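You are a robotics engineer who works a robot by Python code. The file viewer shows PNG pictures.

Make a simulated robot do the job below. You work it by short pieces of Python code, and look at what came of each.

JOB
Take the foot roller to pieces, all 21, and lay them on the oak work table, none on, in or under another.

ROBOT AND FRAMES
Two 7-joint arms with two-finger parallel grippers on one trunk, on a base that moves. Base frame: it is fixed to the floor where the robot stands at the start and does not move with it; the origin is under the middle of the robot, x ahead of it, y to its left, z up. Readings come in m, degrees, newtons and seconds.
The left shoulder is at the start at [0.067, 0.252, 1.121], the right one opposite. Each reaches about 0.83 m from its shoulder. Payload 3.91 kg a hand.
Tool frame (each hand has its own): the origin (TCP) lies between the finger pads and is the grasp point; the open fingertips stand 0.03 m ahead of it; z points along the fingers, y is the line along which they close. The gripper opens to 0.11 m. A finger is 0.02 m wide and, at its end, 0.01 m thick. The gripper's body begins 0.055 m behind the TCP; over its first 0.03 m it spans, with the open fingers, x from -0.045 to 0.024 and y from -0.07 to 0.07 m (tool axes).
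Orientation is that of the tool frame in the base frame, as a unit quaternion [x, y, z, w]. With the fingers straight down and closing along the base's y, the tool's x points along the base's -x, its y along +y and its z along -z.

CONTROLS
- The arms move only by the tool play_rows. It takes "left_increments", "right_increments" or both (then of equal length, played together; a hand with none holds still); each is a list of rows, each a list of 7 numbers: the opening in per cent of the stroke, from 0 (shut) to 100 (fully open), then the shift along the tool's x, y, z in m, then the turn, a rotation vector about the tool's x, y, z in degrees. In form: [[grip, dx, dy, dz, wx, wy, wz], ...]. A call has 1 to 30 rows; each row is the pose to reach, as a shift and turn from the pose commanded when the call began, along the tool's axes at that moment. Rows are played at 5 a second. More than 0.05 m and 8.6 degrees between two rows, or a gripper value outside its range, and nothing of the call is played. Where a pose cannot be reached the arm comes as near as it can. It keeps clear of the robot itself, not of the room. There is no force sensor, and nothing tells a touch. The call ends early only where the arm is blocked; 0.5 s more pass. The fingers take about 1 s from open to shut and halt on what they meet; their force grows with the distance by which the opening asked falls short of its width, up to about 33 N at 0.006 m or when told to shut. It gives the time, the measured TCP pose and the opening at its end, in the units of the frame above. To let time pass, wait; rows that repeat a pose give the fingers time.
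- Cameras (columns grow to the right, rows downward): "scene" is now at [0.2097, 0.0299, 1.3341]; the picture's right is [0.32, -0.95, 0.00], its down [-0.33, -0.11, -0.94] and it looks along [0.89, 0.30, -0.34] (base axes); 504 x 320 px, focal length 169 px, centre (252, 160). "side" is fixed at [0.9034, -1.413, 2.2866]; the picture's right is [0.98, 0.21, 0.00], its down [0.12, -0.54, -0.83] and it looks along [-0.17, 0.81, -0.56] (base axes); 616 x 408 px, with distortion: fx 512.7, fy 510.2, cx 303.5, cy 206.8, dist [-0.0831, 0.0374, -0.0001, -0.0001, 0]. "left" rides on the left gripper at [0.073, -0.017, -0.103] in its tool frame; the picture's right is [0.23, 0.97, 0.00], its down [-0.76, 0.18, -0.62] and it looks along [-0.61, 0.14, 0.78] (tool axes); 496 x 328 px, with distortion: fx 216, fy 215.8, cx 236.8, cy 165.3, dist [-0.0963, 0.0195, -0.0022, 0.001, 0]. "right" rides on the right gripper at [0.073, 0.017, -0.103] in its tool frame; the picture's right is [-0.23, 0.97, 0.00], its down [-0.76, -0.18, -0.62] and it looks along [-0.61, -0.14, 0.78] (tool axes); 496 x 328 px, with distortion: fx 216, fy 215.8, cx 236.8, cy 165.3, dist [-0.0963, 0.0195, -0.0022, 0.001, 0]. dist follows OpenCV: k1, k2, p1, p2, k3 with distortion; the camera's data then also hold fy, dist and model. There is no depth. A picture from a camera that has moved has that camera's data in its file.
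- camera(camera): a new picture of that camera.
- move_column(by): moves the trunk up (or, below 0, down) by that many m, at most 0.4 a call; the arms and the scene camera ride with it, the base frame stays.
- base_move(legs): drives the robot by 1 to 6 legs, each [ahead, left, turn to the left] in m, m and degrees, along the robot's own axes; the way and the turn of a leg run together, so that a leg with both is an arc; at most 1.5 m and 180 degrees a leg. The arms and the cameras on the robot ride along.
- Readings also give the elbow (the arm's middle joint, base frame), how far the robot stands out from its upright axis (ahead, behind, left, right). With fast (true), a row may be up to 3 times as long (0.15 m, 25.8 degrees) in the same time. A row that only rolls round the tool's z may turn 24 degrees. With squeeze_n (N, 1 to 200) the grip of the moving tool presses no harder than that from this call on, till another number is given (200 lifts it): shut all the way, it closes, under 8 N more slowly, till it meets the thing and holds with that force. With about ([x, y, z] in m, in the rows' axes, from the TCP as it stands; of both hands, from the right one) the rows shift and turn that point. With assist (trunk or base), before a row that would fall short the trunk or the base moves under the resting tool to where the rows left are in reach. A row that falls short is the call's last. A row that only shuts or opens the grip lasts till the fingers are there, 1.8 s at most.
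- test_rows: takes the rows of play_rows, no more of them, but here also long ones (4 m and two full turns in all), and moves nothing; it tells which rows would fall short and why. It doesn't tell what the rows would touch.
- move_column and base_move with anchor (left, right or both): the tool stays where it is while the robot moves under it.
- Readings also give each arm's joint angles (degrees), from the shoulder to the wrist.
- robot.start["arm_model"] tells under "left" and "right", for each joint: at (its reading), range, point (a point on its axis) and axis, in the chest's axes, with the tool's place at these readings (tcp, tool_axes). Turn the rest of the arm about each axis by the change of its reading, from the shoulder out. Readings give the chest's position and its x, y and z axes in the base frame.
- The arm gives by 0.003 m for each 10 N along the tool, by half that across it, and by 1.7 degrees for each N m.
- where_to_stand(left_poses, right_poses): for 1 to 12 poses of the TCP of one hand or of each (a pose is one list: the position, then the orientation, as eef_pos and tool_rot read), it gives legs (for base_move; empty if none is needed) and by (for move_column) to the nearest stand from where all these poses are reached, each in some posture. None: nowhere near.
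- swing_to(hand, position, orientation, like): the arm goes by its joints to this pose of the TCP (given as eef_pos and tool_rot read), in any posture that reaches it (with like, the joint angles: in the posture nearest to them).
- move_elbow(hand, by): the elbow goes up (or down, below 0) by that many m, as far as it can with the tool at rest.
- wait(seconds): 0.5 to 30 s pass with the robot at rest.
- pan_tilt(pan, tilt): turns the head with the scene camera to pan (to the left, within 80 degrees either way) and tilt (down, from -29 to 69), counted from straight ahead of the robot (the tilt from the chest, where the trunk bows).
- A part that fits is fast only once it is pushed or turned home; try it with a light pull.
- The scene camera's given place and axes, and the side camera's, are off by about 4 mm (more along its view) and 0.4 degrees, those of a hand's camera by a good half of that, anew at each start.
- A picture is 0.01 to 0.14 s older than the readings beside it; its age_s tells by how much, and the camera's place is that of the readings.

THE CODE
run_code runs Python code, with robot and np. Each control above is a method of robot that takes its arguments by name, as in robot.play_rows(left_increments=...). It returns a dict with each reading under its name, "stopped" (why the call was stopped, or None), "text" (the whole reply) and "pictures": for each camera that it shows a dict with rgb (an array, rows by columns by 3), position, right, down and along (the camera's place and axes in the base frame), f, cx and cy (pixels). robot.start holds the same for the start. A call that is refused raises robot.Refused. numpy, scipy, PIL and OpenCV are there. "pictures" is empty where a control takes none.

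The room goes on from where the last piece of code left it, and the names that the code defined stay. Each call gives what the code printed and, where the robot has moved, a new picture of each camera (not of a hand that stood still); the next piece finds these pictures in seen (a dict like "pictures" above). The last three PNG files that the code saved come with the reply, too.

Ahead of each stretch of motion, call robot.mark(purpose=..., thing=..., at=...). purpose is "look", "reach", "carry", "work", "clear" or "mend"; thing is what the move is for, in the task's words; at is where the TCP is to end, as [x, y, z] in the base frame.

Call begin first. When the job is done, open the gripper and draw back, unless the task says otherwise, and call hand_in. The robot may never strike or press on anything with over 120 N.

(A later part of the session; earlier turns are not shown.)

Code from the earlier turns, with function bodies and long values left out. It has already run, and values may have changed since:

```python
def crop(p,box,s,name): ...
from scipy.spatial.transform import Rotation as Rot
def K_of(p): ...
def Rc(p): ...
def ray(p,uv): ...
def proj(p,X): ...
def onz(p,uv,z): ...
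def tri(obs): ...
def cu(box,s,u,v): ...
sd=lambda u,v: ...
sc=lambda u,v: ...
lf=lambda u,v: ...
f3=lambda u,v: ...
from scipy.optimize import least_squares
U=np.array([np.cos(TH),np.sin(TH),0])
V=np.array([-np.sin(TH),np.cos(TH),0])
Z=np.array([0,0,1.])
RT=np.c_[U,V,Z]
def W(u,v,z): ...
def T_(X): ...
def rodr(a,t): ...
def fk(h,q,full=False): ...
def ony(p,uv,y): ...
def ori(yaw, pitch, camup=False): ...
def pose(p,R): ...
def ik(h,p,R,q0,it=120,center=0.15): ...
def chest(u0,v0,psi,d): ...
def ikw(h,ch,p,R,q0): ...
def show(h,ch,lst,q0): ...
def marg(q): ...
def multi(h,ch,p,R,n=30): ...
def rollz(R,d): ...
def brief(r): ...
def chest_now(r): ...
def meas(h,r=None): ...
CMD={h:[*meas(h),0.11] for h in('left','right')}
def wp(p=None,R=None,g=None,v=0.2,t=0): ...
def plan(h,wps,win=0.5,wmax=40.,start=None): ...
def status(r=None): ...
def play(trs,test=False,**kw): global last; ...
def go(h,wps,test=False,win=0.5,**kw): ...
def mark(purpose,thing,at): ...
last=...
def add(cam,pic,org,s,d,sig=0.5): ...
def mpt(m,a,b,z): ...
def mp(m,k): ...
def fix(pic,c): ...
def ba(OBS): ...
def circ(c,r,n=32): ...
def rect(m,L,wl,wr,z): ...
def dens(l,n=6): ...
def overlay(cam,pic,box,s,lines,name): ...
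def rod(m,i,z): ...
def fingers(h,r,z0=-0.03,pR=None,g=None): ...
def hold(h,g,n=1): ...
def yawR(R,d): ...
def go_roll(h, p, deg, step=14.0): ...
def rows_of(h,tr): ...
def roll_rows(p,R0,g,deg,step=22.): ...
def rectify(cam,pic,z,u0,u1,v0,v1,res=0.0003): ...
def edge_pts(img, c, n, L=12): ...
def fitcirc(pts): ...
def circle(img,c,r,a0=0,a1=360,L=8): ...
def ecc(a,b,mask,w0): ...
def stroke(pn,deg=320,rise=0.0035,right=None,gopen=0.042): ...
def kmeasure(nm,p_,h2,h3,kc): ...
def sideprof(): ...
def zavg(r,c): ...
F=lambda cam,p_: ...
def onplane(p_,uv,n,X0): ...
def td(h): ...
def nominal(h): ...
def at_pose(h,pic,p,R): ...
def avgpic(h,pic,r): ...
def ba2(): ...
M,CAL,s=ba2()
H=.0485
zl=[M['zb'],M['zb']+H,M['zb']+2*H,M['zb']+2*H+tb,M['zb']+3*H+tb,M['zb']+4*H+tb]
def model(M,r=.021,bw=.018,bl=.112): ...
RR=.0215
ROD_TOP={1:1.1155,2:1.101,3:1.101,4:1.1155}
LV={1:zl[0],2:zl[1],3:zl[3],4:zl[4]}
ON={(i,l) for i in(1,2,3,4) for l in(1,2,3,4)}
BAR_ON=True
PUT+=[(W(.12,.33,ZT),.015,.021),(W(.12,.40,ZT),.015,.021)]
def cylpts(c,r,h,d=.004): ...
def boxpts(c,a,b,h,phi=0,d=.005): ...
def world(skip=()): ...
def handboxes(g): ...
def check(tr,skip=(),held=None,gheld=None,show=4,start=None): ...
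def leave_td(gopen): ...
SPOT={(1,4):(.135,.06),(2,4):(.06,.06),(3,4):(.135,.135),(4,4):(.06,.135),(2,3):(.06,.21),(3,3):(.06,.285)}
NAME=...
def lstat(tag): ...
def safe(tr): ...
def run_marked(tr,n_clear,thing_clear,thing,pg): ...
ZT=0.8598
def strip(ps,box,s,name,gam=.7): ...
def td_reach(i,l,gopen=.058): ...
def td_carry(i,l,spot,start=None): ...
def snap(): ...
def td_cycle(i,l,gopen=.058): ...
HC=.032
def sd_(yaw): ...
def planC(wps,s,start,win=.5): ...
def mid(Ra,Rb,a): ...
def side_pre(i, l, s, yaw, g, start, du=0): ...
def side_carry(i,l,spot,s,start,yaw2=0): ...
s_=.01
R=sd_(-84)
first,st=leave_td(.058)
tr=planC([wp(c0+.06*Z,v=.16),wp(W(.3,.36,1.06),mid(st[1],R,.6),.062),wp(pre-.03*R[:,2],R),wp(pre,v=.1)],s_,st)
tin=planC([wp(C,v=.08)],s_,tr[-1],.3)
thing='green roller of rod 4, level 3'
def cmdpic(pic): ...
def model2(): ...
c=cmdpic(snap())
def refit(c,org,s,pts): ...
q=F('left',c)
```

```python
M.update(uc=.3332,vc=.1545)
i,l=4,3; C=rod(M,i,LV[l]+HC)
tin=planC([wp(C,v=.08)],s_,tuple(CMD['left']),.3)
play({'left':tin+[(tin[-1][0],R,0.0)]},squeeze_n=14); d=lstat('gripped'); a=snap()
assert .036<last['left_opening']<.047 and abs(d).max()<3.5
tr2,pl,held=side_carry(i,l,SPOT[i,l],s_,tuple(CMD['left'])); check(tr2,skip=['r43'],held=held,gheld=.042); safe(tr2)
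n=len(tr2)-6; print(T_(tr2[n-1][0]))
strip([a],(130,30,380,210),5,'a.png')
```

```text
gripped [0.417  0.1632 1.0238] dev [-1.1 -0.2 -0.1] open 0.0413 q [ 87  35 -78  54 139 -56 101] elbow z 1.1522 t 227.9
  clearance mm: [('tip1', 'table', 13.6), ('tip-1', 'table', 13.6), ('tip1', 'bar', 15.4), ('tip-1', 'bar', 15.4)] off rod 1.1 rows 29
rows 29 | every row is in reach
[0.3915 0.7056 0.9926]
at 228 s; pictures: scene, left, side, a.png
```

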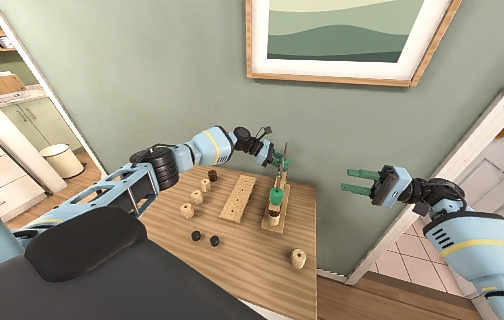

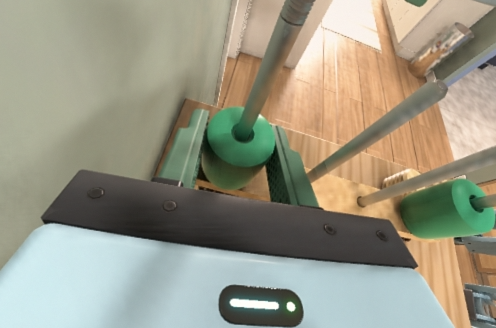

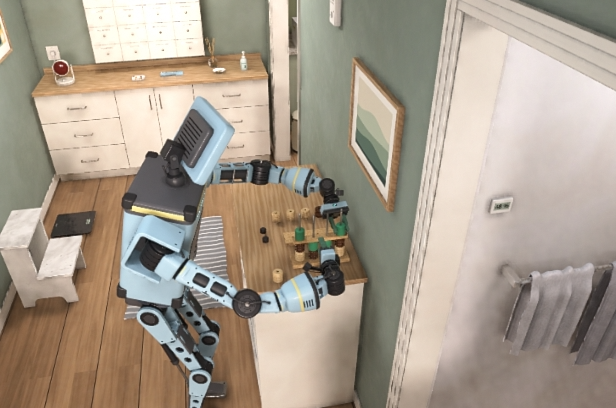

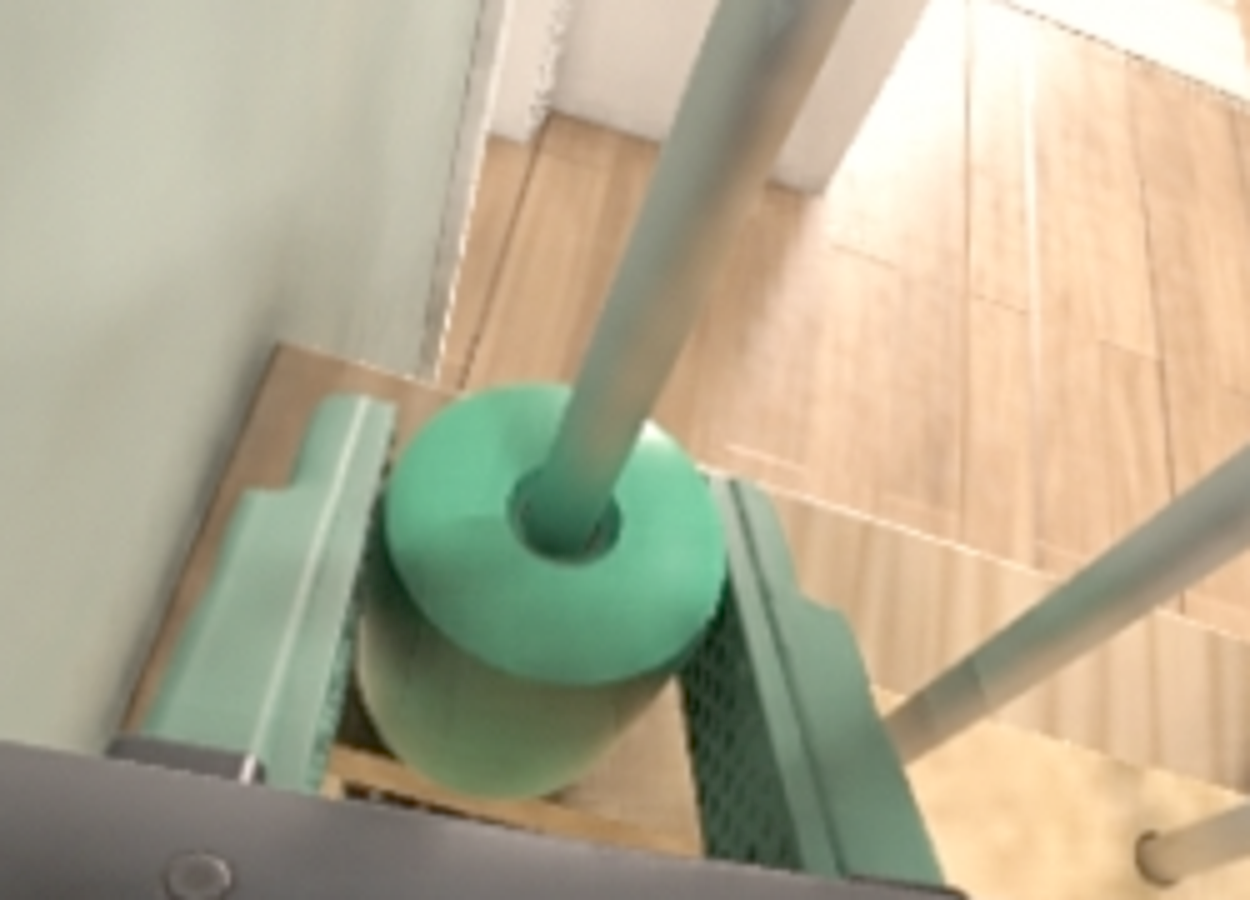

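```python
def side_carry(i,l,spot,s,start,yaw2=0,stop=None):
    p,R,g=start; C=p+s*R[:,2]; off=C[2]-LV[l]; tg=T_(C); pl=W(*spot,ZT+off); R2=sd_(yaw2); ztop=ROD_TOP[i]+off+.04
    wps=[wp(np.r_[C[:2],ztop],v=.14),wp(W(tg[0]+.2*(spot[0]-tg[0]),.26,ztop-.008),mid(R,R2,.2),v=.2),wp(pl+.10*Z-.02*V,R2,v=.22)]
    wps+=[wp(pl+stop*Z,v=.15)] if stop else [wp(pl+.025*Z,v=.16),wp(pl,v=.06)]
    return planC(wps,s,start),pl-s*R2[:,2],(R.T@(rod(M,i,LV[l])-p),['rod%d'%i,'bar','base']+['r%d%d'%(i,k) for k in range(1,l)])
tr2,pl,held=side_carry(i,l,SPOT[i,l],s_,tuple(CMD['left']),stop=.04); check(tr2,skip=['r43'],held=held,gheld=.042); safe(tr2)
mark('carry',thing,pl); play({'left':tr2}); lstat('above'); print(T_(last['left_elbow'])); b=snap()
strip([a,b],(175,70,300,210),5,'a.png')
```

```text
clearance mm: [('tip1', 'bar', 15.5), ('tip-1', 'bar', 15.6), ('fin1', 'rod3', 16.0), ('tip-1', 'rod4', 18.1)] off rod 0.0 rows 25
rows 25 | every row is in reach
  above [0.3918 0.7356 0.9354] dev [ 0.7  0.6 -0.9] open 0.0407 q [ 46  73 -51  52 157 -14 106] elbow z 1.1384 t 233.4
[-0.0457  0.6369  1.1384]
at 233 s; pictures: scene, left, side, a.png
```

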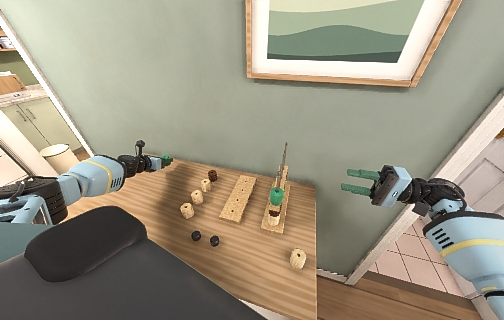

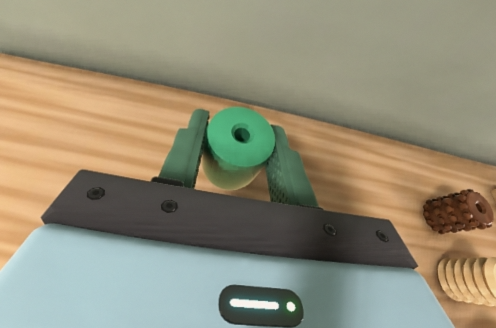

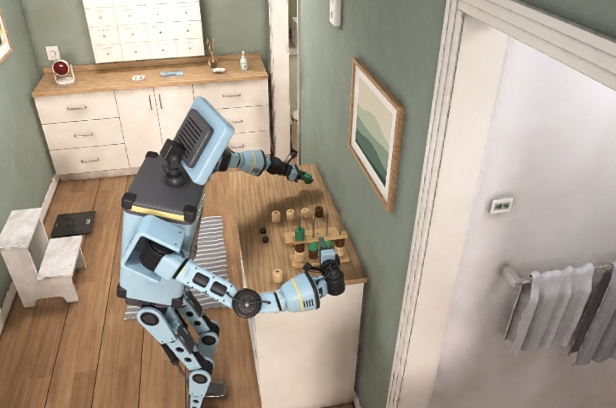

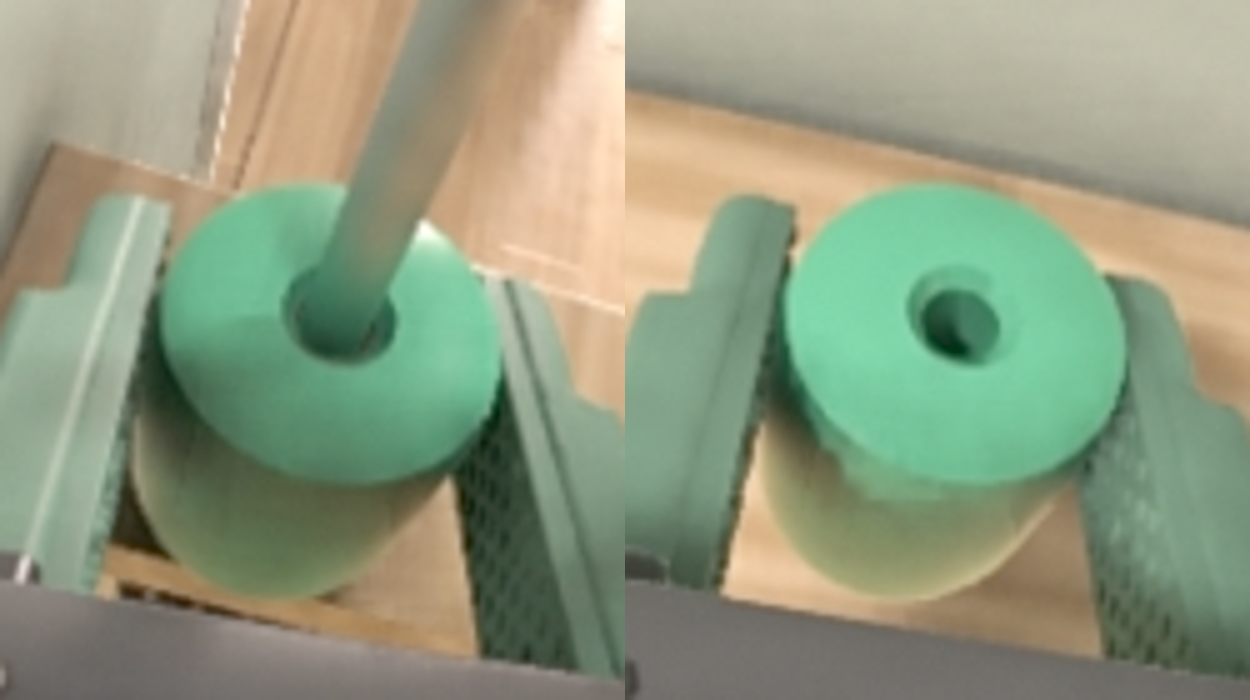

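```python
t=plan('left',[wp(CMD['left'][0]-.02*Z,v=.1),wp(pl,v=.06)],.3); safe(t); play({'left':t}); lstat('set down'); ON.discard((i,l)); PUT.append((W(*SPOT[i,l],ZT),RR,H))
def side_go(i,l,s,yaw,g,stop_pre=False,du=0):
    thing='%s roller of rod %d, level %d'%(NAME[i,l],i,l)
    first,st=leave_td(.056); R=sd_(yaw); C=rod(M,i,LV[l]+HC)+du*U
    p0,R0,g0=st; c0=p0+s*R0[:,2]; t0=T_(c0); pre=C-.055*R[:,2]; tp=T_(pre)
    back=c0-.06*R0[:,2]; zh=max(.985,tp[2]+.03)
    wps=[wp(c0-.035*R0[:,2]+.008*Z,v=.12),wp(np.r_[back[:2],max(back[2]+.02,.975)],v=.18),wp(W(.35*(t0[0]-.05)+.65*tp[0],.37,zh),mid(R0,R,.8),g,v=.22),wp(pre-.03*R[:,2],R),wp(pre,v=.12)]
    tr=planC(wps+([] if stop_pre else [wp(C,v=.08)]),s,st)
    tin=planC([wp(C,v=.08)],s,tr[-1],.3) if stop_pre else []
    assert check(tr,skip=['put%d'%(len(PUT)-1)])>.002
    if tin: check(tin,start=tr[-1])
    safe(tr+tin)
    mark('clear','the piece just set down',CMD['left'][0]); play({'left':first})
    mark('reach',thing,C-s*R[:,2])
    if stop_pre: play({'left':tr}); lstat('pre'); return
    play({'left':tr+[(tr[-1][0],R,0.0)]},squeeze_n=14); d=lstat('gripped')
    assert .038<last['left_opening']<.044 and abs(d).max()<3.5
def side_put(i,l,s,yaw2):
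    thing='%s roller of rod %d, level %d'%(NAME[i,l],i,l); a=snap()
    tr2,pl,held=side_carry(i,l,SPOT[i,l],s,tuple(CMD['left']),yaw2); assert check(tr2,skip=['r%d%d'%(i,l)],held=held,gheld=.042)>.002; safe(tr2)
    mark('carry',thing,pl); play({'left':tr2}); ON.discard((i,l)); PUT.append((W(*SPOT[i,l],ZT),RR,H)); d=lstat('set down'); b=snap()
    strip([a,b],(175,50,300,210),5,'a.png')
    assert .038<last['left_opening']<.044 and abs(d).max()<4.5
side_go(1,3,.01,-84,.06)
side_put(1,3,.01,-15)
```

```text
rows 5 | every row is in reach
  set down [0.3913 0.7354 0.8973] dev [0.2 0.4 1. ] open 0.0407 q [ 40  64 -36  44 147 -18 104] elbow z 1.0961 t 234.7
  clearance mm: [('tip-1', 'r13', 8.5), ('tip1', 'r13', 8.6), ('fin1', 'r13', 8.6), ('fin-1', 'r13', 8.6)]  rows 24
rows 24 | left hand would fall short: row 22, 23, 24 (row 22: joint 1, 5 at its end (1 is at the shoulder); short by 0.009 m and 0.0 degrees; another posture of the arm reaches the last pose; with assist the robot looks for a place from which the rows are in reach)
Traceback (most recent call last):
  File "code72", line 25, in <module>
    side_go(1,3,.01,-84,.06)
    ~~~~~~~^^^^^^^^^^^^^^^^^
  File "code72", line 13, in side_go
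    safe(tr+tin)
    ~~~~^^^^^^^^
  File "code55", line 7, in safe
    t=play({'left':tr},test=True)['text']; assert 'every row' in t
                                                  ^^^^^^^^^^^^^^^^
AssertionError
at 235 s; pictures: scene, left, side
```

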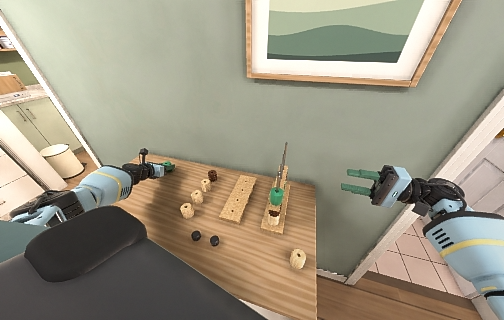

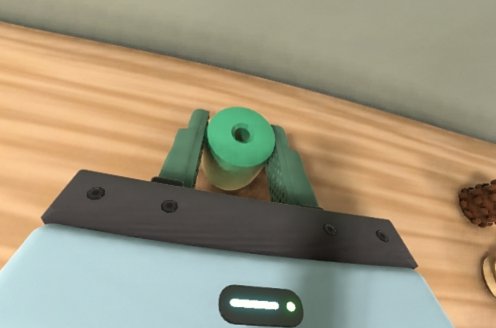

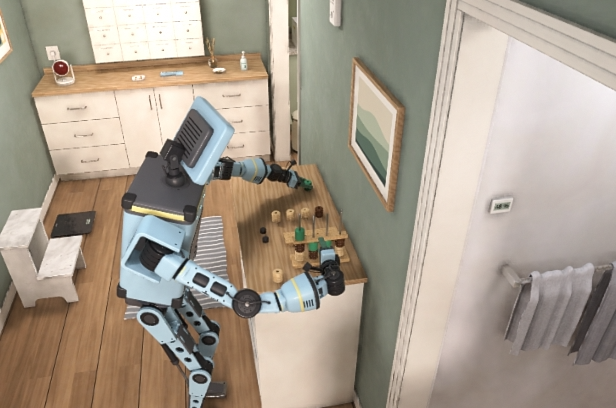

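```python
def simarm(tr,q=None,h='left',center=.02):
    ch=chest_now(last); q=np.array(last[h+'_joint angles'] if q is None else q,float); out=[]
    for p,R,g in tr:
        q,e=ik(h,ch[1].T@(p-ch[0]),ch[1].T@R,q,it=14,center=center); out.append((q.copy(),e,T_(ch[0]+ch[1]@fk(h,q,True)[2][3])))
    return out
def back_path(i,l,s,yaw,g,st,vu=.36,vv=.37,a=.8,stop_pre=False,du=0):
    R=sd_(yaw); C=rod(M,i,LV[l]+HC)+du*U
    p0,R0,g0=st; c0=p0+s*R0[:,2]; pre=C-.055*R[:,2]; tp=T_(pre)
    back=c0-.05*R0[:,2]; zh=max(.985,tp[2]+.02)
    wps=[wp(c0-.033*R0[:,2]+.012*Z,v=.12),wp(np.r_[back[:2],max(back[2]+.02,.975)],v=.18),wp(W(vu,vv,zh),mid(R0,R,a),g,v=.22),wp(pre-.03*R[:,2],R),wp(pre,v=.12)]
    return planC(wps+([] if stop_pre else [wp(C,v=.08)]),s,st),C,R
first,st=leave_td(.056)
for vu,vv,a,yaw in [(.28,.37,.8,-84),(.36,.37,.8,-84),(.38,.33,.8,-84),(.36,.35,.55,-84),(.36,.35,.8,-70)]:
    tr,C,R=back_path(1,3,.01,yaw,.06,st,vu,vv,a); o=simarm(tr); print(vu,vv,a,yaw,o[-1][0].round(),o[-1][2],'max j2',max(x[0][1] for x in o).round()); play({'left':tr},test=True)
```

```text
0.28 0.37 0.8 -84 [-66. 124.  59. 107. 164. -20.  91.] [0.0682 0.5618 1.2535] max j2 124.0
rows 23 | left hand would fall short: row 21, 22, 23 (row 21: joint 1, 5 at its end (1 is at the shoulder); short by 0.008 m and 0.0 degrees; another posture of the arm reaches the last pose; with assist the robot looks for a place from which the rows are in reach)
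0.36 0.37 0.8 -84 [ 52.  50. -42. 106. 101. -50. 136.] [0.0172 0.552  1.066 ] max j2 85.0
rows 24 | every row is in reach
0.38 0.33 0.8 -84 [ 52.  51. -43. 106. 101. -49. 135.] [0.018  0.5533 1.0685] max j2 85.0
rows 25 | every row is in reach
0.36 0.35 0.55 -84 [-66. 124.  59. 107. 164. -20.  91.] [0.0682 0.5618 1.2535] max j2 124.0
rows 25 | left hand would fall short: row 23, 24, 25 (row 23: joint 1, 5 at its end (1 is at the shoulder); short by 0.008 m and 0.0 degrees; another posture of the arm reaches the last pose; with assist the robot looks for a place from which the rows are in reach)
0.36 0.35 0.8 -70 [-65. 123.  54. 116. 144.  -0. 119.] [0.0637 0.5671 1.252 ] max j2 123.0
rows 25 | every row is in reach
at 235 s; pictures: scene, side
```

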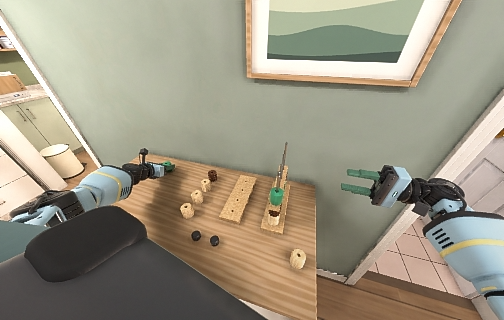

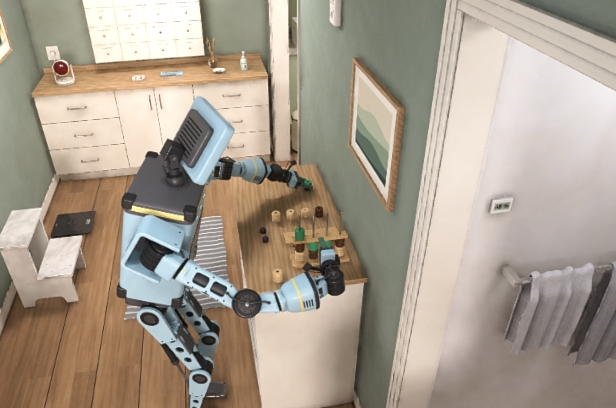

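```python
def best_back(i,l,s,yaw,g,st,stop_pre=False,du=0,verbose=True):
    res=[]
    for vu in(.28,.34,.40):
        for vv in(.34,.42,.5):
            for a in(.6,.8,1.):
                tr,C,R=back_path(i,l,s,yaw,g,st,vu,vv,a,stop_pre,du); o=simarm(tr); qs=np.array([x[0] for x in o])
                cost=len(tr)+max(0,qs[:,1].max()-72)*.8+1e3*max(x[1] for x in o)+max(0,12-min(marg(q) for q in qs))+.03*abs(np.diff(qs,axis=0)).sum()
                res.append((cost,(vu,vv,a),qs[:,1].max().round(),len(tr),qs[-1].round(),o[-1][2],tr,C,R))
    res.sort(key=lambda x:x[0])
    if verbose:
        for r_ in res[:3]: print(' ',round(r_[0],1),*r_[1:6])
    return res
res=best_back(1,3,.01,-84,.06,st)
for x in simarm(res[0][6]): print(x[0].round(),x[2].round(2))
```

```text
47.3 (0.4, 0.5, 0.6) 84.0 25 [ 52.  51. -43. 106. 101. -49. 135.] [0.0178 0.5531 1.068 ]
  48.4 (0.4, 0.42, 0.6) 85.0 25 [ 53.  51. -44. 106. 102. -49. 135.] [0.0186 0.5543 1.0706]
  49.7 (0.4, 0.42, 0.8) 84.0 26 [ 52.  50. -42. 106. 101. -49. 135.] [0.0175 0.5526 1.067 ]
[ 38.  65. -34.  46. 145. -18. 106.] [-0.04  0.62  1.1 ]
[ 33.  69. -32.  52. 146. -15. 108.] [-0.06  0.63  1.11]
[ 25.  74. -28.  59. 147. -12. 112.] [-0.08  0.64  1.13]
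[ 17.  79. -23.  66. 150. -10. 114.] [-0.09  0.66  1.16]
[  8.  83. -15.  71. 152. -12. 113.] [-0.1   0.66  1.18]
[  8.  84. -13.  73. 150. -16. 113.] [-0.1   0.66  1.19]
[ 15.  83. -16.  74. 143. -23. 115.] [-0.09  0.66  1.18]
[ 24.  80. -18.  75. 136. -31. 117.] [-0.08  0.66  1.17]
[ 33.  76. -21.  74. 130. -39. 118.] [-0.07  0.65  1.16]
[ 42.  72. -24.  72. 125. -48. 118.] [-0.05  0.64  1.15]
[ 47.  69. -25.  73. 123. -54. 118.] [-0.03  0.63  1.14]
[ 47.  69. -25.  77. 123. -55. 118.] [-0.03  0.63  1.14]
[ 45.  70. -25.  83. 123. -54. 119.] [-0.04  0.63  1.14]
[ 43.  70. -26.  89. 123. -53. 120.] [-0.04  0.63  1.14]
[ 43.  70. -26.  94. 122. -52. 121.] [-0.04  0.63  1.13]
[ 43.  69. -28.  99. 121. -52. 123.] [-0.04  0.63  1.13]
[ 44.  67. -29. 103. 119. -52. 125.] [-0.03  0.62  1.12]
[ 46.  65. -32. 106. 116. -53. 127.] [-0.02  0.61  1.11]
[ 48.  62. -34. 109. 113. -53. 129.] [-0.01  0.6   1.1 ]
[ 49.  59. -36. 109. 110. -52. 131.] [-0.01  0.59  1.09]
[ 50.  56. -38. 108. 107. -51. 133.] [0.   0.58 1.09]
[ 51.  54. -40. 108. 105. -50. 134.] [0.01 0.57 1.08]
[ 52.  52. -41. 107. 103. -50. 135.] [0.01 0.56 1.07]
[ 52.  51. -42. 107. 102. -49. 135.] [0.02 0.56 1.07]
[ 52.  51. -43. 106. 101. -49. 135.] [0.02 0.55 1.07]
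at 235 s; pictures: none, as the robot has not moved
```

```python
def back_path(i,l,s,yaw,g,st,vu=.36,vv=.37,a=.8,stop_pre=False,du=0):
    R=sd_(yaw); C=rod(M,i,LV[l]+HC)+du*U
    p0,R0,g0=st; c0=p0+s*R0[:,2]; pre=C-.055*R[:,2]; tp=T_(pre)
    zh=max(.975,tp[2]+.015)
    wps=[wp(c0+.085*Z,v=.16),wp(W(vu,vv,zh),mid(R0,R,a),g,v=.22),wp(pre-.03*R[:,2],R),wp(pre,v=.12)]
    return planC(wps+([] if stop_pre else [wp(C,v=.08)]),s,st),C,R
def side_go(i,l,s,yaw,g,stop_pre=False,du=0):
    thing='%s roller of rod %d, level %d'%(NAME[i,l],i,l)
    first,st=leave_td(.058); r_=best_back(i,l,s,yaw,g,st,stop_pre,du)[0]; tr,C,R=r_[6:9]
    assert r_[2]<84
    tin=planC([wp(C,v=.08)],s,tr[-1],.3) if stop_pre else []
    assert check(tr,start=st)>.002
    if tin: check(tin,start=tr[-1])
    safe(tr+tin)
    mark('clear','the piece just set down',CMD['left'][0]); play({'left':first})
    mark('reach',thing,C-s*R[:,2])
    if stop_pre: play({'left':tr}); lstat('pre'); return
    play({'left':tr+[(tr[-1][0],R,0.0)]},squeeze_n=14); d=lstat('gripped')
    assert .038<last['left_opening']<.044 and abs(d).max()<3.5
side_go(1,3,.01,-84,.06)
a=snap(); strip([a],(130,30,380,210),5,'a.png')
for y2 in(-25,-15,0):
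    tr2,pl,held=side_carry(1,3,SPOT[1,3],.01,tuple(CMD['left']),y2); o=simarm(tr2); qs=np.array([x[0] for x in o]); print(y2,qs[-1].round(),o[-1][2],qs[:,1].max().round(),max(x[1] for x in o))
```

```text
38.8 (0.4, 0.42, 0.6) 80.0 24 [ 60.  55. -54. 106. 107. -42. 133.] [0.0272 0.5652 1.0985]
  39.2 (0.4, 0.34, 0.8) 80.0 24 [ 59.  55. -53. 106. 107. -43. 133.] [0.0267 0.5646 1.0967]
  39.5 (0.4, 0.5, 0.6) 79.0 25 [ 58.  54. -51. 106. 106. -44. 134.] [0.0245 0.5622 1.0897]
  clearance mm: [('tip1', 'put7', 7.5), ('fin1', 'put7', 7.5), ('tip-1', 'put7', 7.5), ('fin-1', 'put7', 7.5)]  rows 24
rows 24 | every row is in reach
  gripped [0.2449 0.1625 1.0248] dev [-1.6 -0.8  0.9] open 0.041 q [ 59  54 -53 107 106 -43 134] elbow z 1.0969 t 241.9
-25 [ 45.  59. -29.  36. 139. -46.  91.] [-0.0148  0.5933  1.0875] 86.0 1.1996574475938601e-06
-15 [ 36.  64. -30.  51. 142. -26. 101.] [-0.0457  0.6148  1.0927] 88.0 2.4402548740654123e-06
0 [ 24.  43.  15.  65.  65. -31. 149.] [-0.0692  0.5589  1.0036] 90.0 0.11042143640823827
at 242 s; pictures: scene, left, side, a.png
```

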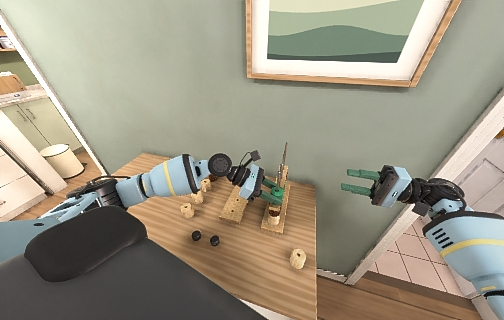

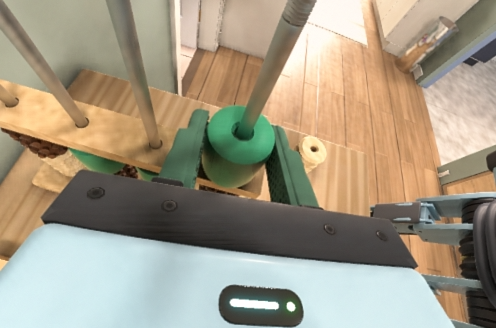

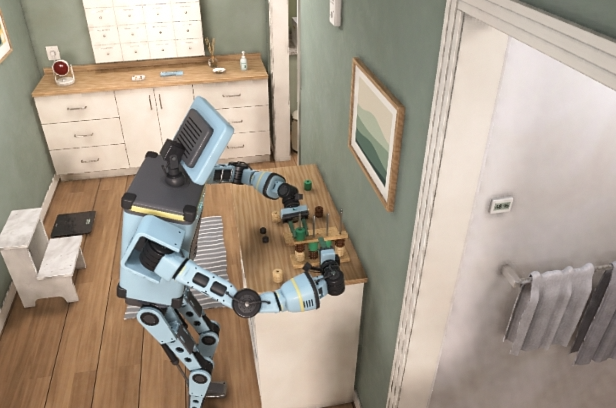

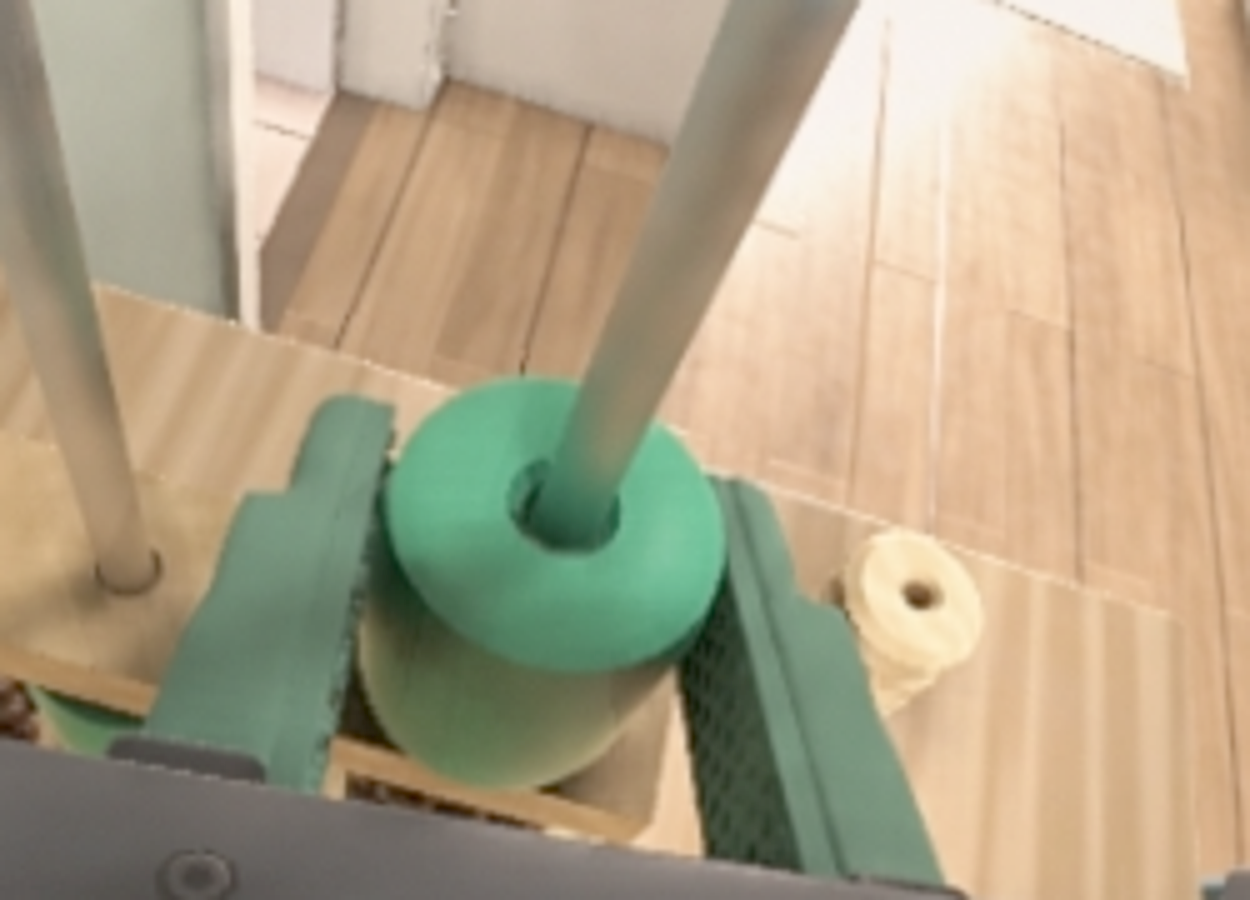

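```python
def side_carry(i,l,spot,s,start,yaw2=-25,fu=.4,dz=.02,a=.2):
    p,R,g=start; C=p+s*R[:,2]; off=C[2]-LV[l]; tg=T_(C); pl=W(*spot,ZT+off); R2=sd_(yaw2); ztop=ROD_TOP[i]+off+.04
    wps=[wp(np.r_[C[:2],ztop],v=.15),wp(W(tg[0]+fu*(max(spot[0],.33)-tg[0])*(tg[0]<.4),.26,ztop-dz),mid(R,R2,a),v=.2),wp(pl+.095*Z-.025*V,R2,v=.22),wp(pl+.025*Z,v=.16),wp(pl,v=.06)]
    return planC(wps,s,start),pl-s*R2[:,2],(R.T@(rod(M,i,LV[l])-p),['rod%d'%i,'bar','base']+['r%d%d'%(i,k) for k in range(1,l)])
def side_put(i,l,s,yaws=(-45,-35,-25,-15)):
    thing='%s roller of rod %d, level %d'%(NAME[i,l],i,l); a=snap(); res=[]
    for y2 in yaws:
        for fu in(.3,.7):
            for dz in(.02,.07):
                tr2,pl,held=side_carry(i,l,SPOT[i,l],s,tuple(CMD['left']),y2,fu,dz); o=simarm(tr2); qs=np.array([x[0] for x in o])
                cost=len(tr2)+max(0,qs[:,1].max()-72)*.8+1e3*max(x[1] for x in o)+max(0,14-min(marg(q) for q in qs))+.03*abs(np.diff(qs,axis=0)).sum()+max(0,28-qs[:,3].min())+max(0,25+qs[:,5].max())+300*max(0,1.02-o[-1][2][2])
                res.append((cost,(y2,fu,dz),qs[:,1].max().round(),qs[-1].round(),o[-1][2],tr2,pl,held))
    res.sort(key=lambda x:x[0])
    for r_ in res[:6]:
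        print(' ',round(r_[0],1),*r_[1:5]); tr2,pl,held=r_[5:]
        if check(tr2,skip=['r%d%d'%(i,l)],held=held,gheld=.042)>.004: break
    else: raise RuntimeError('no clear path')
    assert r_[2]<86 and len(tr2)<=30; safe(tr2)
    mark('carry',thing,pl); play({'left':tr2}); ON.discard((i,l)); PUT.append((W(*SPOT[i,l],ZT),RR,H)); d=lstat('set down'); b=snap()
    strip([a,b],(175,50,300,210),5,'a.png')
    assert .038<last['left_opening']<.044 and abs(d).max()<4.5
side_put(1,3,.01)
```

```text
41.0 (-25, 0.7, 0.07) 77.0 [ 43.  57. -22.  36. 132. -47.  93.] [-0.0154  0.5899  1.081 ]
  clearance mm: [('fin-1', 'put7', 8.5), ('body', 'put7', 10.1), ('tip-1', 'table', 13.6), ('tip1', 'table', 13.6)] off rod 0.5 rows 26
rows 26 | every row is in reach
  set down [0.393  0.6631 0.8972] dev [ 1.1 -0.6  0.9] open 0.0413 q [ 44  59 -28  36 138 -46  91] elbow z 1.0852 t 247.6
at 248 s; pictures: scene, left, side, a.png
```

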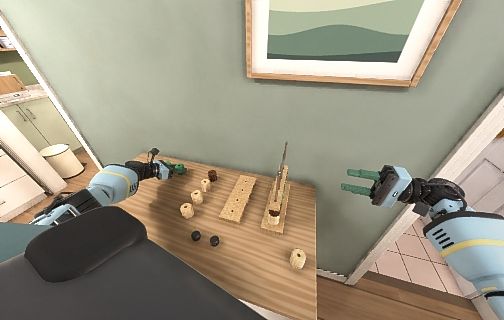

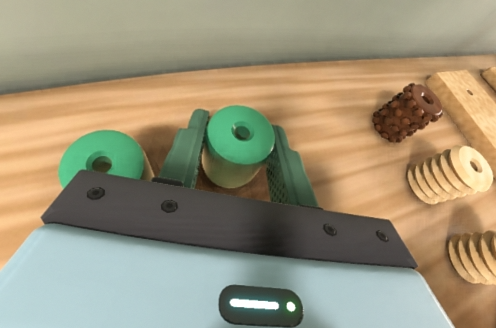

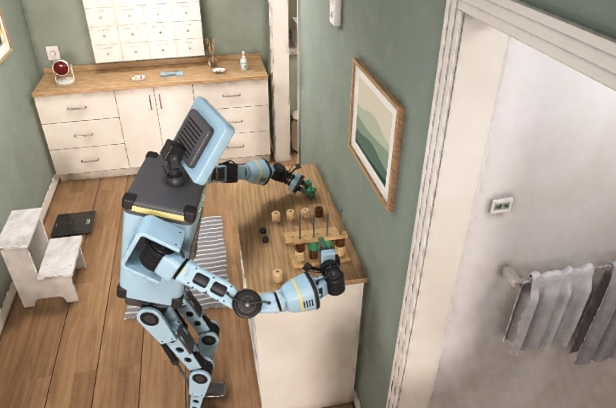

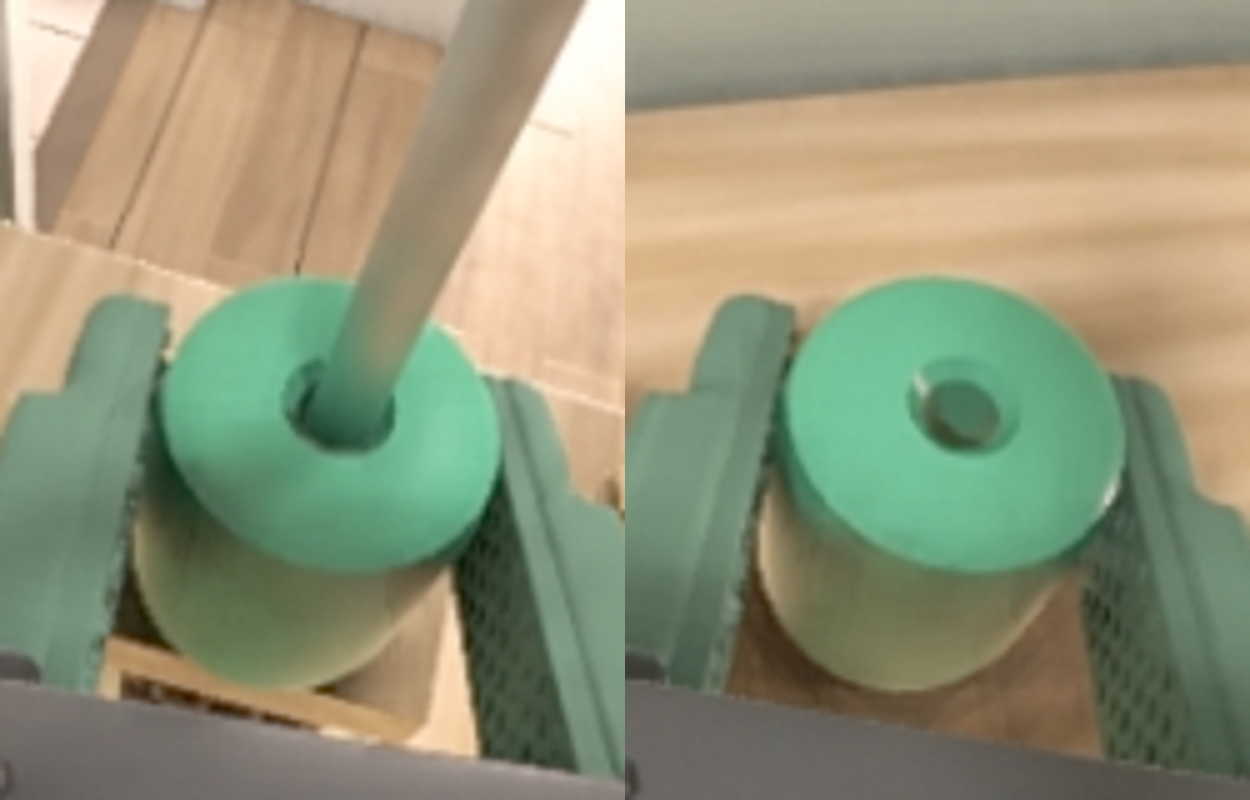

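```python
first,st=leave_td(.058); c0=st[0]
def bar_pose(th,up):
    R=ori(0,th,up); t=np.radians(th); r1=T_(rod(M,1,0))[0]-.001
    fw=max(-.055*np.cos(t)+(.024 if up else .045)*np.sin(t),(-.092*np.cos(t)+.095*np.sin(t)) if up else -1)
    return W(r1-.009-fw,.155,zl[2]+.002+.01*np.cos(t)+.031*np.sin(t)),R
for th,up in [(30,True),(38,True),(45,True),(45,False),(52,False)]:
    pg,R=bar_pose(th,up); print(th,up,T_(pg),'tip u',T_(pg+.031*R[:,2])[0].round(3))
    for nm,p in(('grip',pg),('up',pg+.16*Z)): print('   ',nm,[(np.round(q).astype(int).tolist(),int(marg(q))) for q in multi('left',chest_now(last),p,R,14)[:3]])
```

```text
30 True [0.2696 0.155  1.0015] tip u 0.296
    grip [([45, 24, -49, 120, -13, -92, -121], 22), ([82, 36, -91, 120, 8, -94, -84], 21), ([25, -4, -22, 120, 151, 78, 25], 13)]
    up [([115, 37, -98, 126, 38, -95, -80], 18), ([122, 36, -105, 126, -139, 91, 104], 18), ([46, -17, -16, 126, 148, 101, 7], 6)]
38 True [0.2514 0.155  1.0043] tip u 0.276
    grip [([84, 37, -90, 123, 19, -95, -84], 19), ([26, -10, -19, 123, 152, 88, 18], 12), ([100, 35, -107, 123, -154, 90, 108], 10)]
    up [([120, 37, -98, 126, 50, -93, -80], 18), ([124, 36, -102, 126, -128, 91, 102], 18), ([49, -22, -13, 126, 144, 110, 1], 0)]
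45 True [0.2353 0.155  1.0064] tip u 0.257
    grip [([94, 36, -96, 124, 32, -93, -79], 20), ([103, 35, -107, 124, -144, 88, 108], 19), ([26, -16, -16, 124, 150, 95, 12], 7)]
    up [([125, 36, -100, 125, -119, 91, 100], 19), ([123, 37, -97, 125, 60, -92, -80], 19)]
45 False [0.2445 0.155  1.0064] tip u 0.266
    grip [([86, 37, -87, 122, 28, -95, 94], 19), ([32, -2, -23, 122, -20, -101, 25], 14), ([32, -2, -23, 122, 160, 101, -155], 4)]
    up [([120, 37, -95, 123, 59, -93, 97], 20)]
52 False [0.2358 0.155  1.008 ] tip u 0.255
    grip [([98, 37, -97, 122, 43, -89, 100], 22), ([106, 35, -107, 122, -134, 84, -75], 22), ([34, -5, -21, 122, -19, -109, 22], 6)]
    up [([129, 36, -102, 121, -109, 86, -83], 22), ([122, 37, -94, 121, 68, -92, 95], 22), ([-40, 147, 66, 121, 75, -76, 100], 0)]
at 248 s; pictures: none, as the robot has not moved
```

```python
pg,RB=bar_pose(45,False); ch=chest_now(last)
pre=pg-.05*RB[:,2]+.01*Z
q0=np.array(last['left_joint angles']); q1,e=ikw('left',ch,pre,RB,[86,37,-87,122,28,-95,94])
Rj=lambda a:ch[1]@fk('left',q0+a*(q1-q0))[1]
for a in(.25,.5,.75): print(a,T_(ch[0]+ch[1]@fk('left',q0+a*(q1-q0))[0]),(Rj(a)[:,2]@RT).round(2),(Rj(a)[:,0]@RT).round(2))
wps=[wp(c0+.09*Z,v=.16),wp(W(.35,.52,1.03),Rj(.25),.058,v=.22),wp(W(.26,.37,1.06),Rj(.5),v=.22),wp(W(.185,.24,1.07),Rj(.8),v=.22),wp(pre,RB,.056,v=.12)]
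tr=plan('left',wps,start=st); o=simarm(tr); qs=np.array([x[0] for x in o]); print(len(tr),qs[-1].round(),qs[:,1].max(),min(marg(q) for q in qs),max(x[1] for x in o))
check(tr,start=st)
tin=plan('left',[wp(pg-.03*RB[:,2],v=.08),wp(pg,v=.06)],.3,start=tr[-1]); check(tin,start=tr[-1])
plb=pg-.07*U+.081*V; plb[2]=pg[2]-zl[2]+ZT
tup=plan('left',[wp(pg+.165*Z,v=.08)],.4,start=(pg,RB,0))
tdn=plan('left',[wp(np.r_[plb[:2],pg[2]+.155],v=.15),wp(plb+.03*Z,v=.18),wp(plb,v=.06)],start=tup[-1]); check(tup+tdn,skip=['bar'],gheld=.044,start=(pg,RB,0))
o=simarm(tr+tin+tup+tdn); print(o[-1],min(marg(x[0]) for x in o)); safe(tr); safe(tr+tin+tup+tdn)
```

```text
0.25 [0.3961 0.4042 0.9185] [ 0.33 -0.7  -0.63] [ 0.07 -0.65  0.76]
0.5 [0.3271 0.2517 0.9452] [ 0.03 -0.46 -0.89] [-0.52 -0.77  0.38]
0.75 [0.2656 0.1857 0.9859] [ 0.26 -0.07 -0.96] [-0.87 -0.45 -0.2 ]
29 [  87.   36.  -81.  130.   33. -105.   94.] 71.1805169627794 9.091408810837393 1.1796067208492896e-06
  clearance mm: [('fin-1', 'put7', 0.5), ('tip-1', 'put8', 7.5), ('tip1', 'put8', 7.6), ('fin1', 'put8', 7.6)]  rows 29
  clearance mm: [('bump', 'rod1', 7.3), ('tip-1', 'r12', 8.6), ('tip-1', 'bar', 9.4), ('tip1', 'r12', 9.7)]  rows 6
  clearance mm: [('tip-1', 'table', 2.0), ('tip1', 'table', 2.0), ('tip-1', 'r12', 4.4), ('tip1', 'r12', 5.3)]  rows 29
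(array([  76.1378,   48.7663, -104.3032,  130.247 ,    7.975 ,  -87.5359,  106.2099]), np.float64(9.96733100953134e-07), array([0.0674, 0.5307, 1.113 ])) 0.0
rows 29 | every row is in reach
rows 64 | left hand would fall short: row 26, 27 (row 26: joint 4 at its end (1 is at the shoulder); short by 0.027 m and 0.0 degrees; another posture of the arm reaches the last pose; with assist the robot looks for a place from which the rows are in reach)
Traceback (most recent call last):
  File "code78", line 14, in <module>
    o=simarm(tr+tin+tup+tdn); print(o[-1],min(marg(x[0]) for x in o)); safe(tr); safe(tr+tin+tup+tdn)
                                                                                 ~~~~^^^^^^^^^^^^^^^^
  File "code55", line 7, in safe
    t=play({'left':tr},test=True)['text']; assert 'every row' in t
                                                  ^^^^^^^^^^^^^^^^
AssertionError
at 248 s; pictures: scene, side
```

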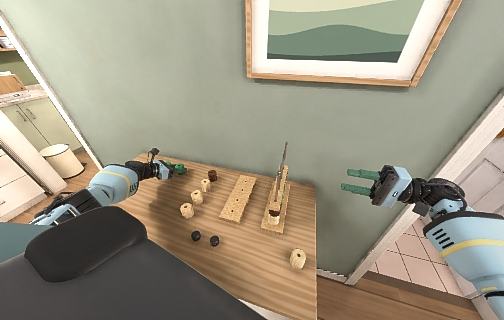

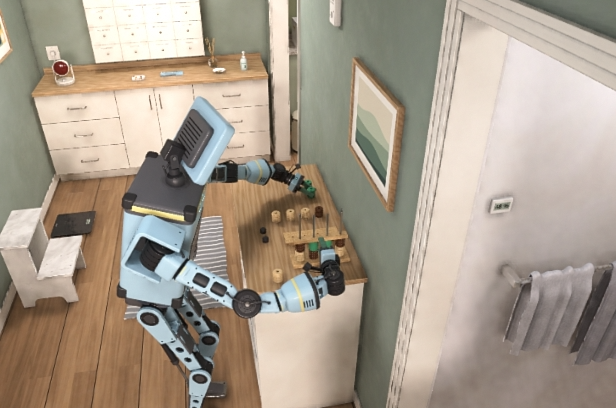

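```python
first,st=leave_td(.05)
wps=[wp(c0+.09*Z,v=.16),wp(W(.35,.52,1.03),Rj(.25),.056,v=.22),wp(W(.26,.37,1.06),Rj(.5),v=.22),wp(W(.205,.25,1.065),Rj(.8),v=.22),wp(pre,RB,.056,v=.12)]
tr=plan('left',wps,start=st); check(tr,start=st); safe(tr)
plb=pg-.06*U+.081*V; plb[2]=pg[2]-zl[2]+ZT
def bar_down(start): 
    a=start[0]+.075*V; return plan('left',[wp(a,v=.15),wp(np.r_[plb[:2],plb[2]+.07],v=.18),wp(plb+.025*Z,v=.12),wp(plb,v=.05)],start=start)
tdn=bar_down(tup[-1]); check(tup+tdn,skip=['bar'],gheld=.044,start=(pg,RB,0)); o=simarm(tr+tin+tup+tdn); print(o[-1],min(marg(x[0]) for x in o))
mark('clear','the roller just set down',CMD['left'][0]); play({'left':first})
mark('reach','middle bar',pg); play({'left':tr}); lstat('pre')
c=cmdpic(snap()); overlay('left',c,(130,0,380,230),5,model2(),'a.png');
```

```text
clearance mm: [('tip-1', 'put8', 3.5), ('tip1', 'put8', 3.6), ('fin1', 'put8', 3.6), ('fin-1', 'put8', 3.7)]  rows 29
rows 29 | every row is in reach
  clearance mm: [('tip-1', 'table', 2.0), ('tip1', 'table', 2.0), ('tip-1', 'r12', 4.4), ('tip1', 'r12', 5.3)]  rows 29
(array([ 73.2125,  49.3006, -99.8222, 128.7942,   8.0577, -86.3975, 102.9986]), np.float64(6.297703838801354e-07), array([0.0611, 0.5339, 1.1053])) 5.8608516420526655
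  pre [0.2084 0.1555 1.0528] dev [-0.7  0.5  1.1] open 0.0562 q [  85   36  -79  130   32 -106   93] elbow z 1.1442 t 254.3
at 254 s; pictures: scene, left, side, a.png
```

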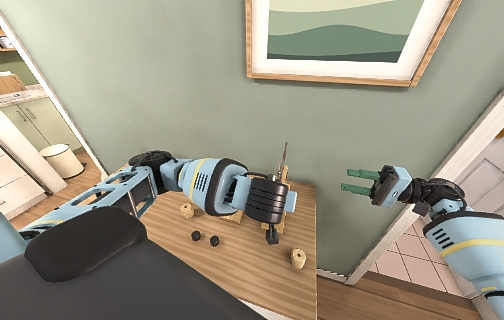

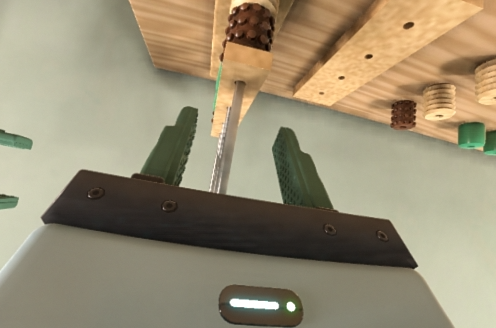

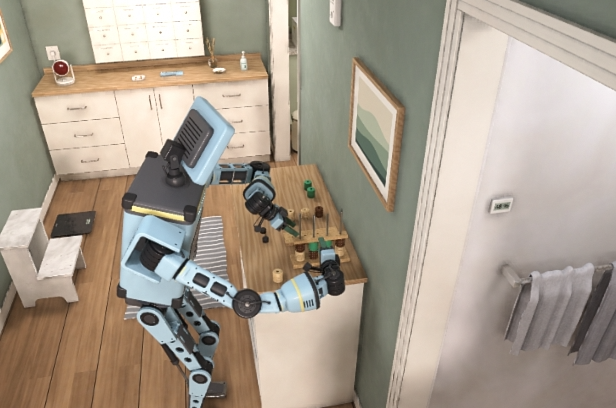

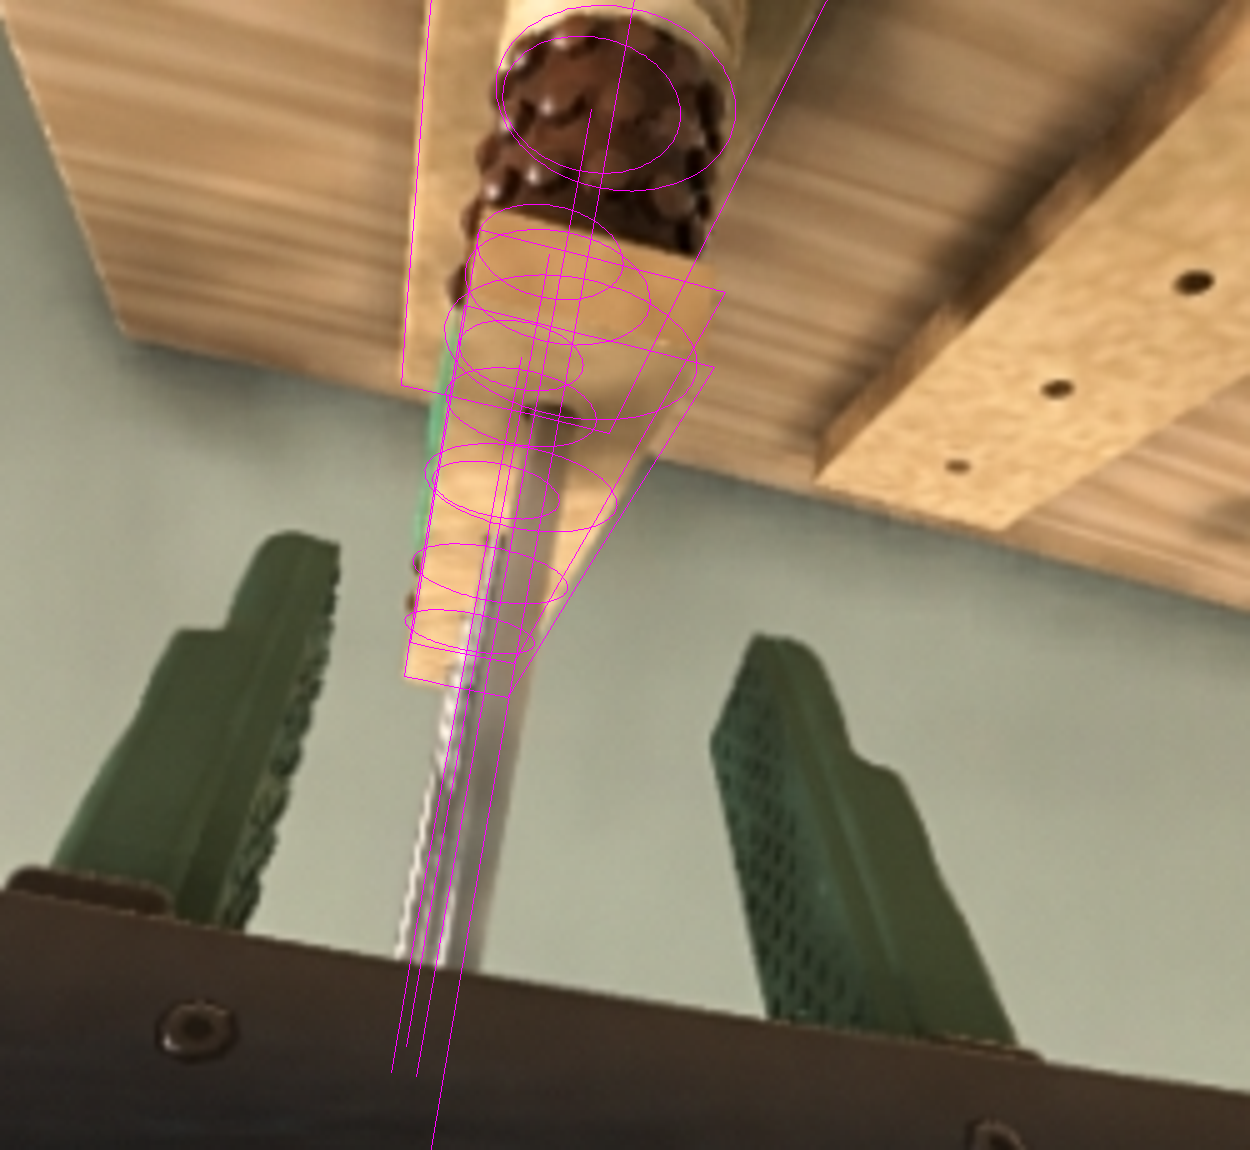

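```python
q=F('left',c)
for uv,z in [((485,205),zl[2]),((718,268),zl[2]),((550,418),zl[3]),((403,678),zl[3])]: print(T_(onz(q,cu((130,0),5,*uv),z)))
pg=pg-.0005*V-.001*U
tin=plan('left',[wp(pg-.03*RB[:,2],v=.08),wp(pg,v=.06)],.3)
play({'left':tin+[(pg,RB,0.0)]},squeeze_n=28); d=lstat('gripped'); a=snap(); r0=robot.camera(camera='right')['pictures']['right']
assert .030<last['left_opening']<.039 and abs(d).max()<3.5
mark('carry','middle bar',plb)
go('left',[wp(pg+.045*Z,v=.05)],win=.4); lstat('lifted'); r1=robot.camera(camera='right')['pictures']['right']; b=snap()
strip([r0,r1],(30,0,290,205),3,'b.png',1); strip([a,b],(150,20,330,210),4,'a.png',1)
```

```text
[0.2158 0.1365 0.9754]
[0.2163 0.1697 0.9754]
[0.2469 0.1529 0.9874]
[0.4475 0.1362 0.9874]
  gripped [0.2434 0.1546 1.0063] dev [-0.1  0.1 -0.1] open 0.0333 q [ 81  36 -82 122  26 -97  90] elbow z 1.123 t 256.6
  lifted [0.2434 0.1537 1.051 ] dev [-0.1 -0.8 -0.4] open 0.0332 q [  86   36  -78  124   32 -101   89] elbow z 1.1469 t 258.4
at 258 s; pictures: scene, left, side, b.png, a.png
```

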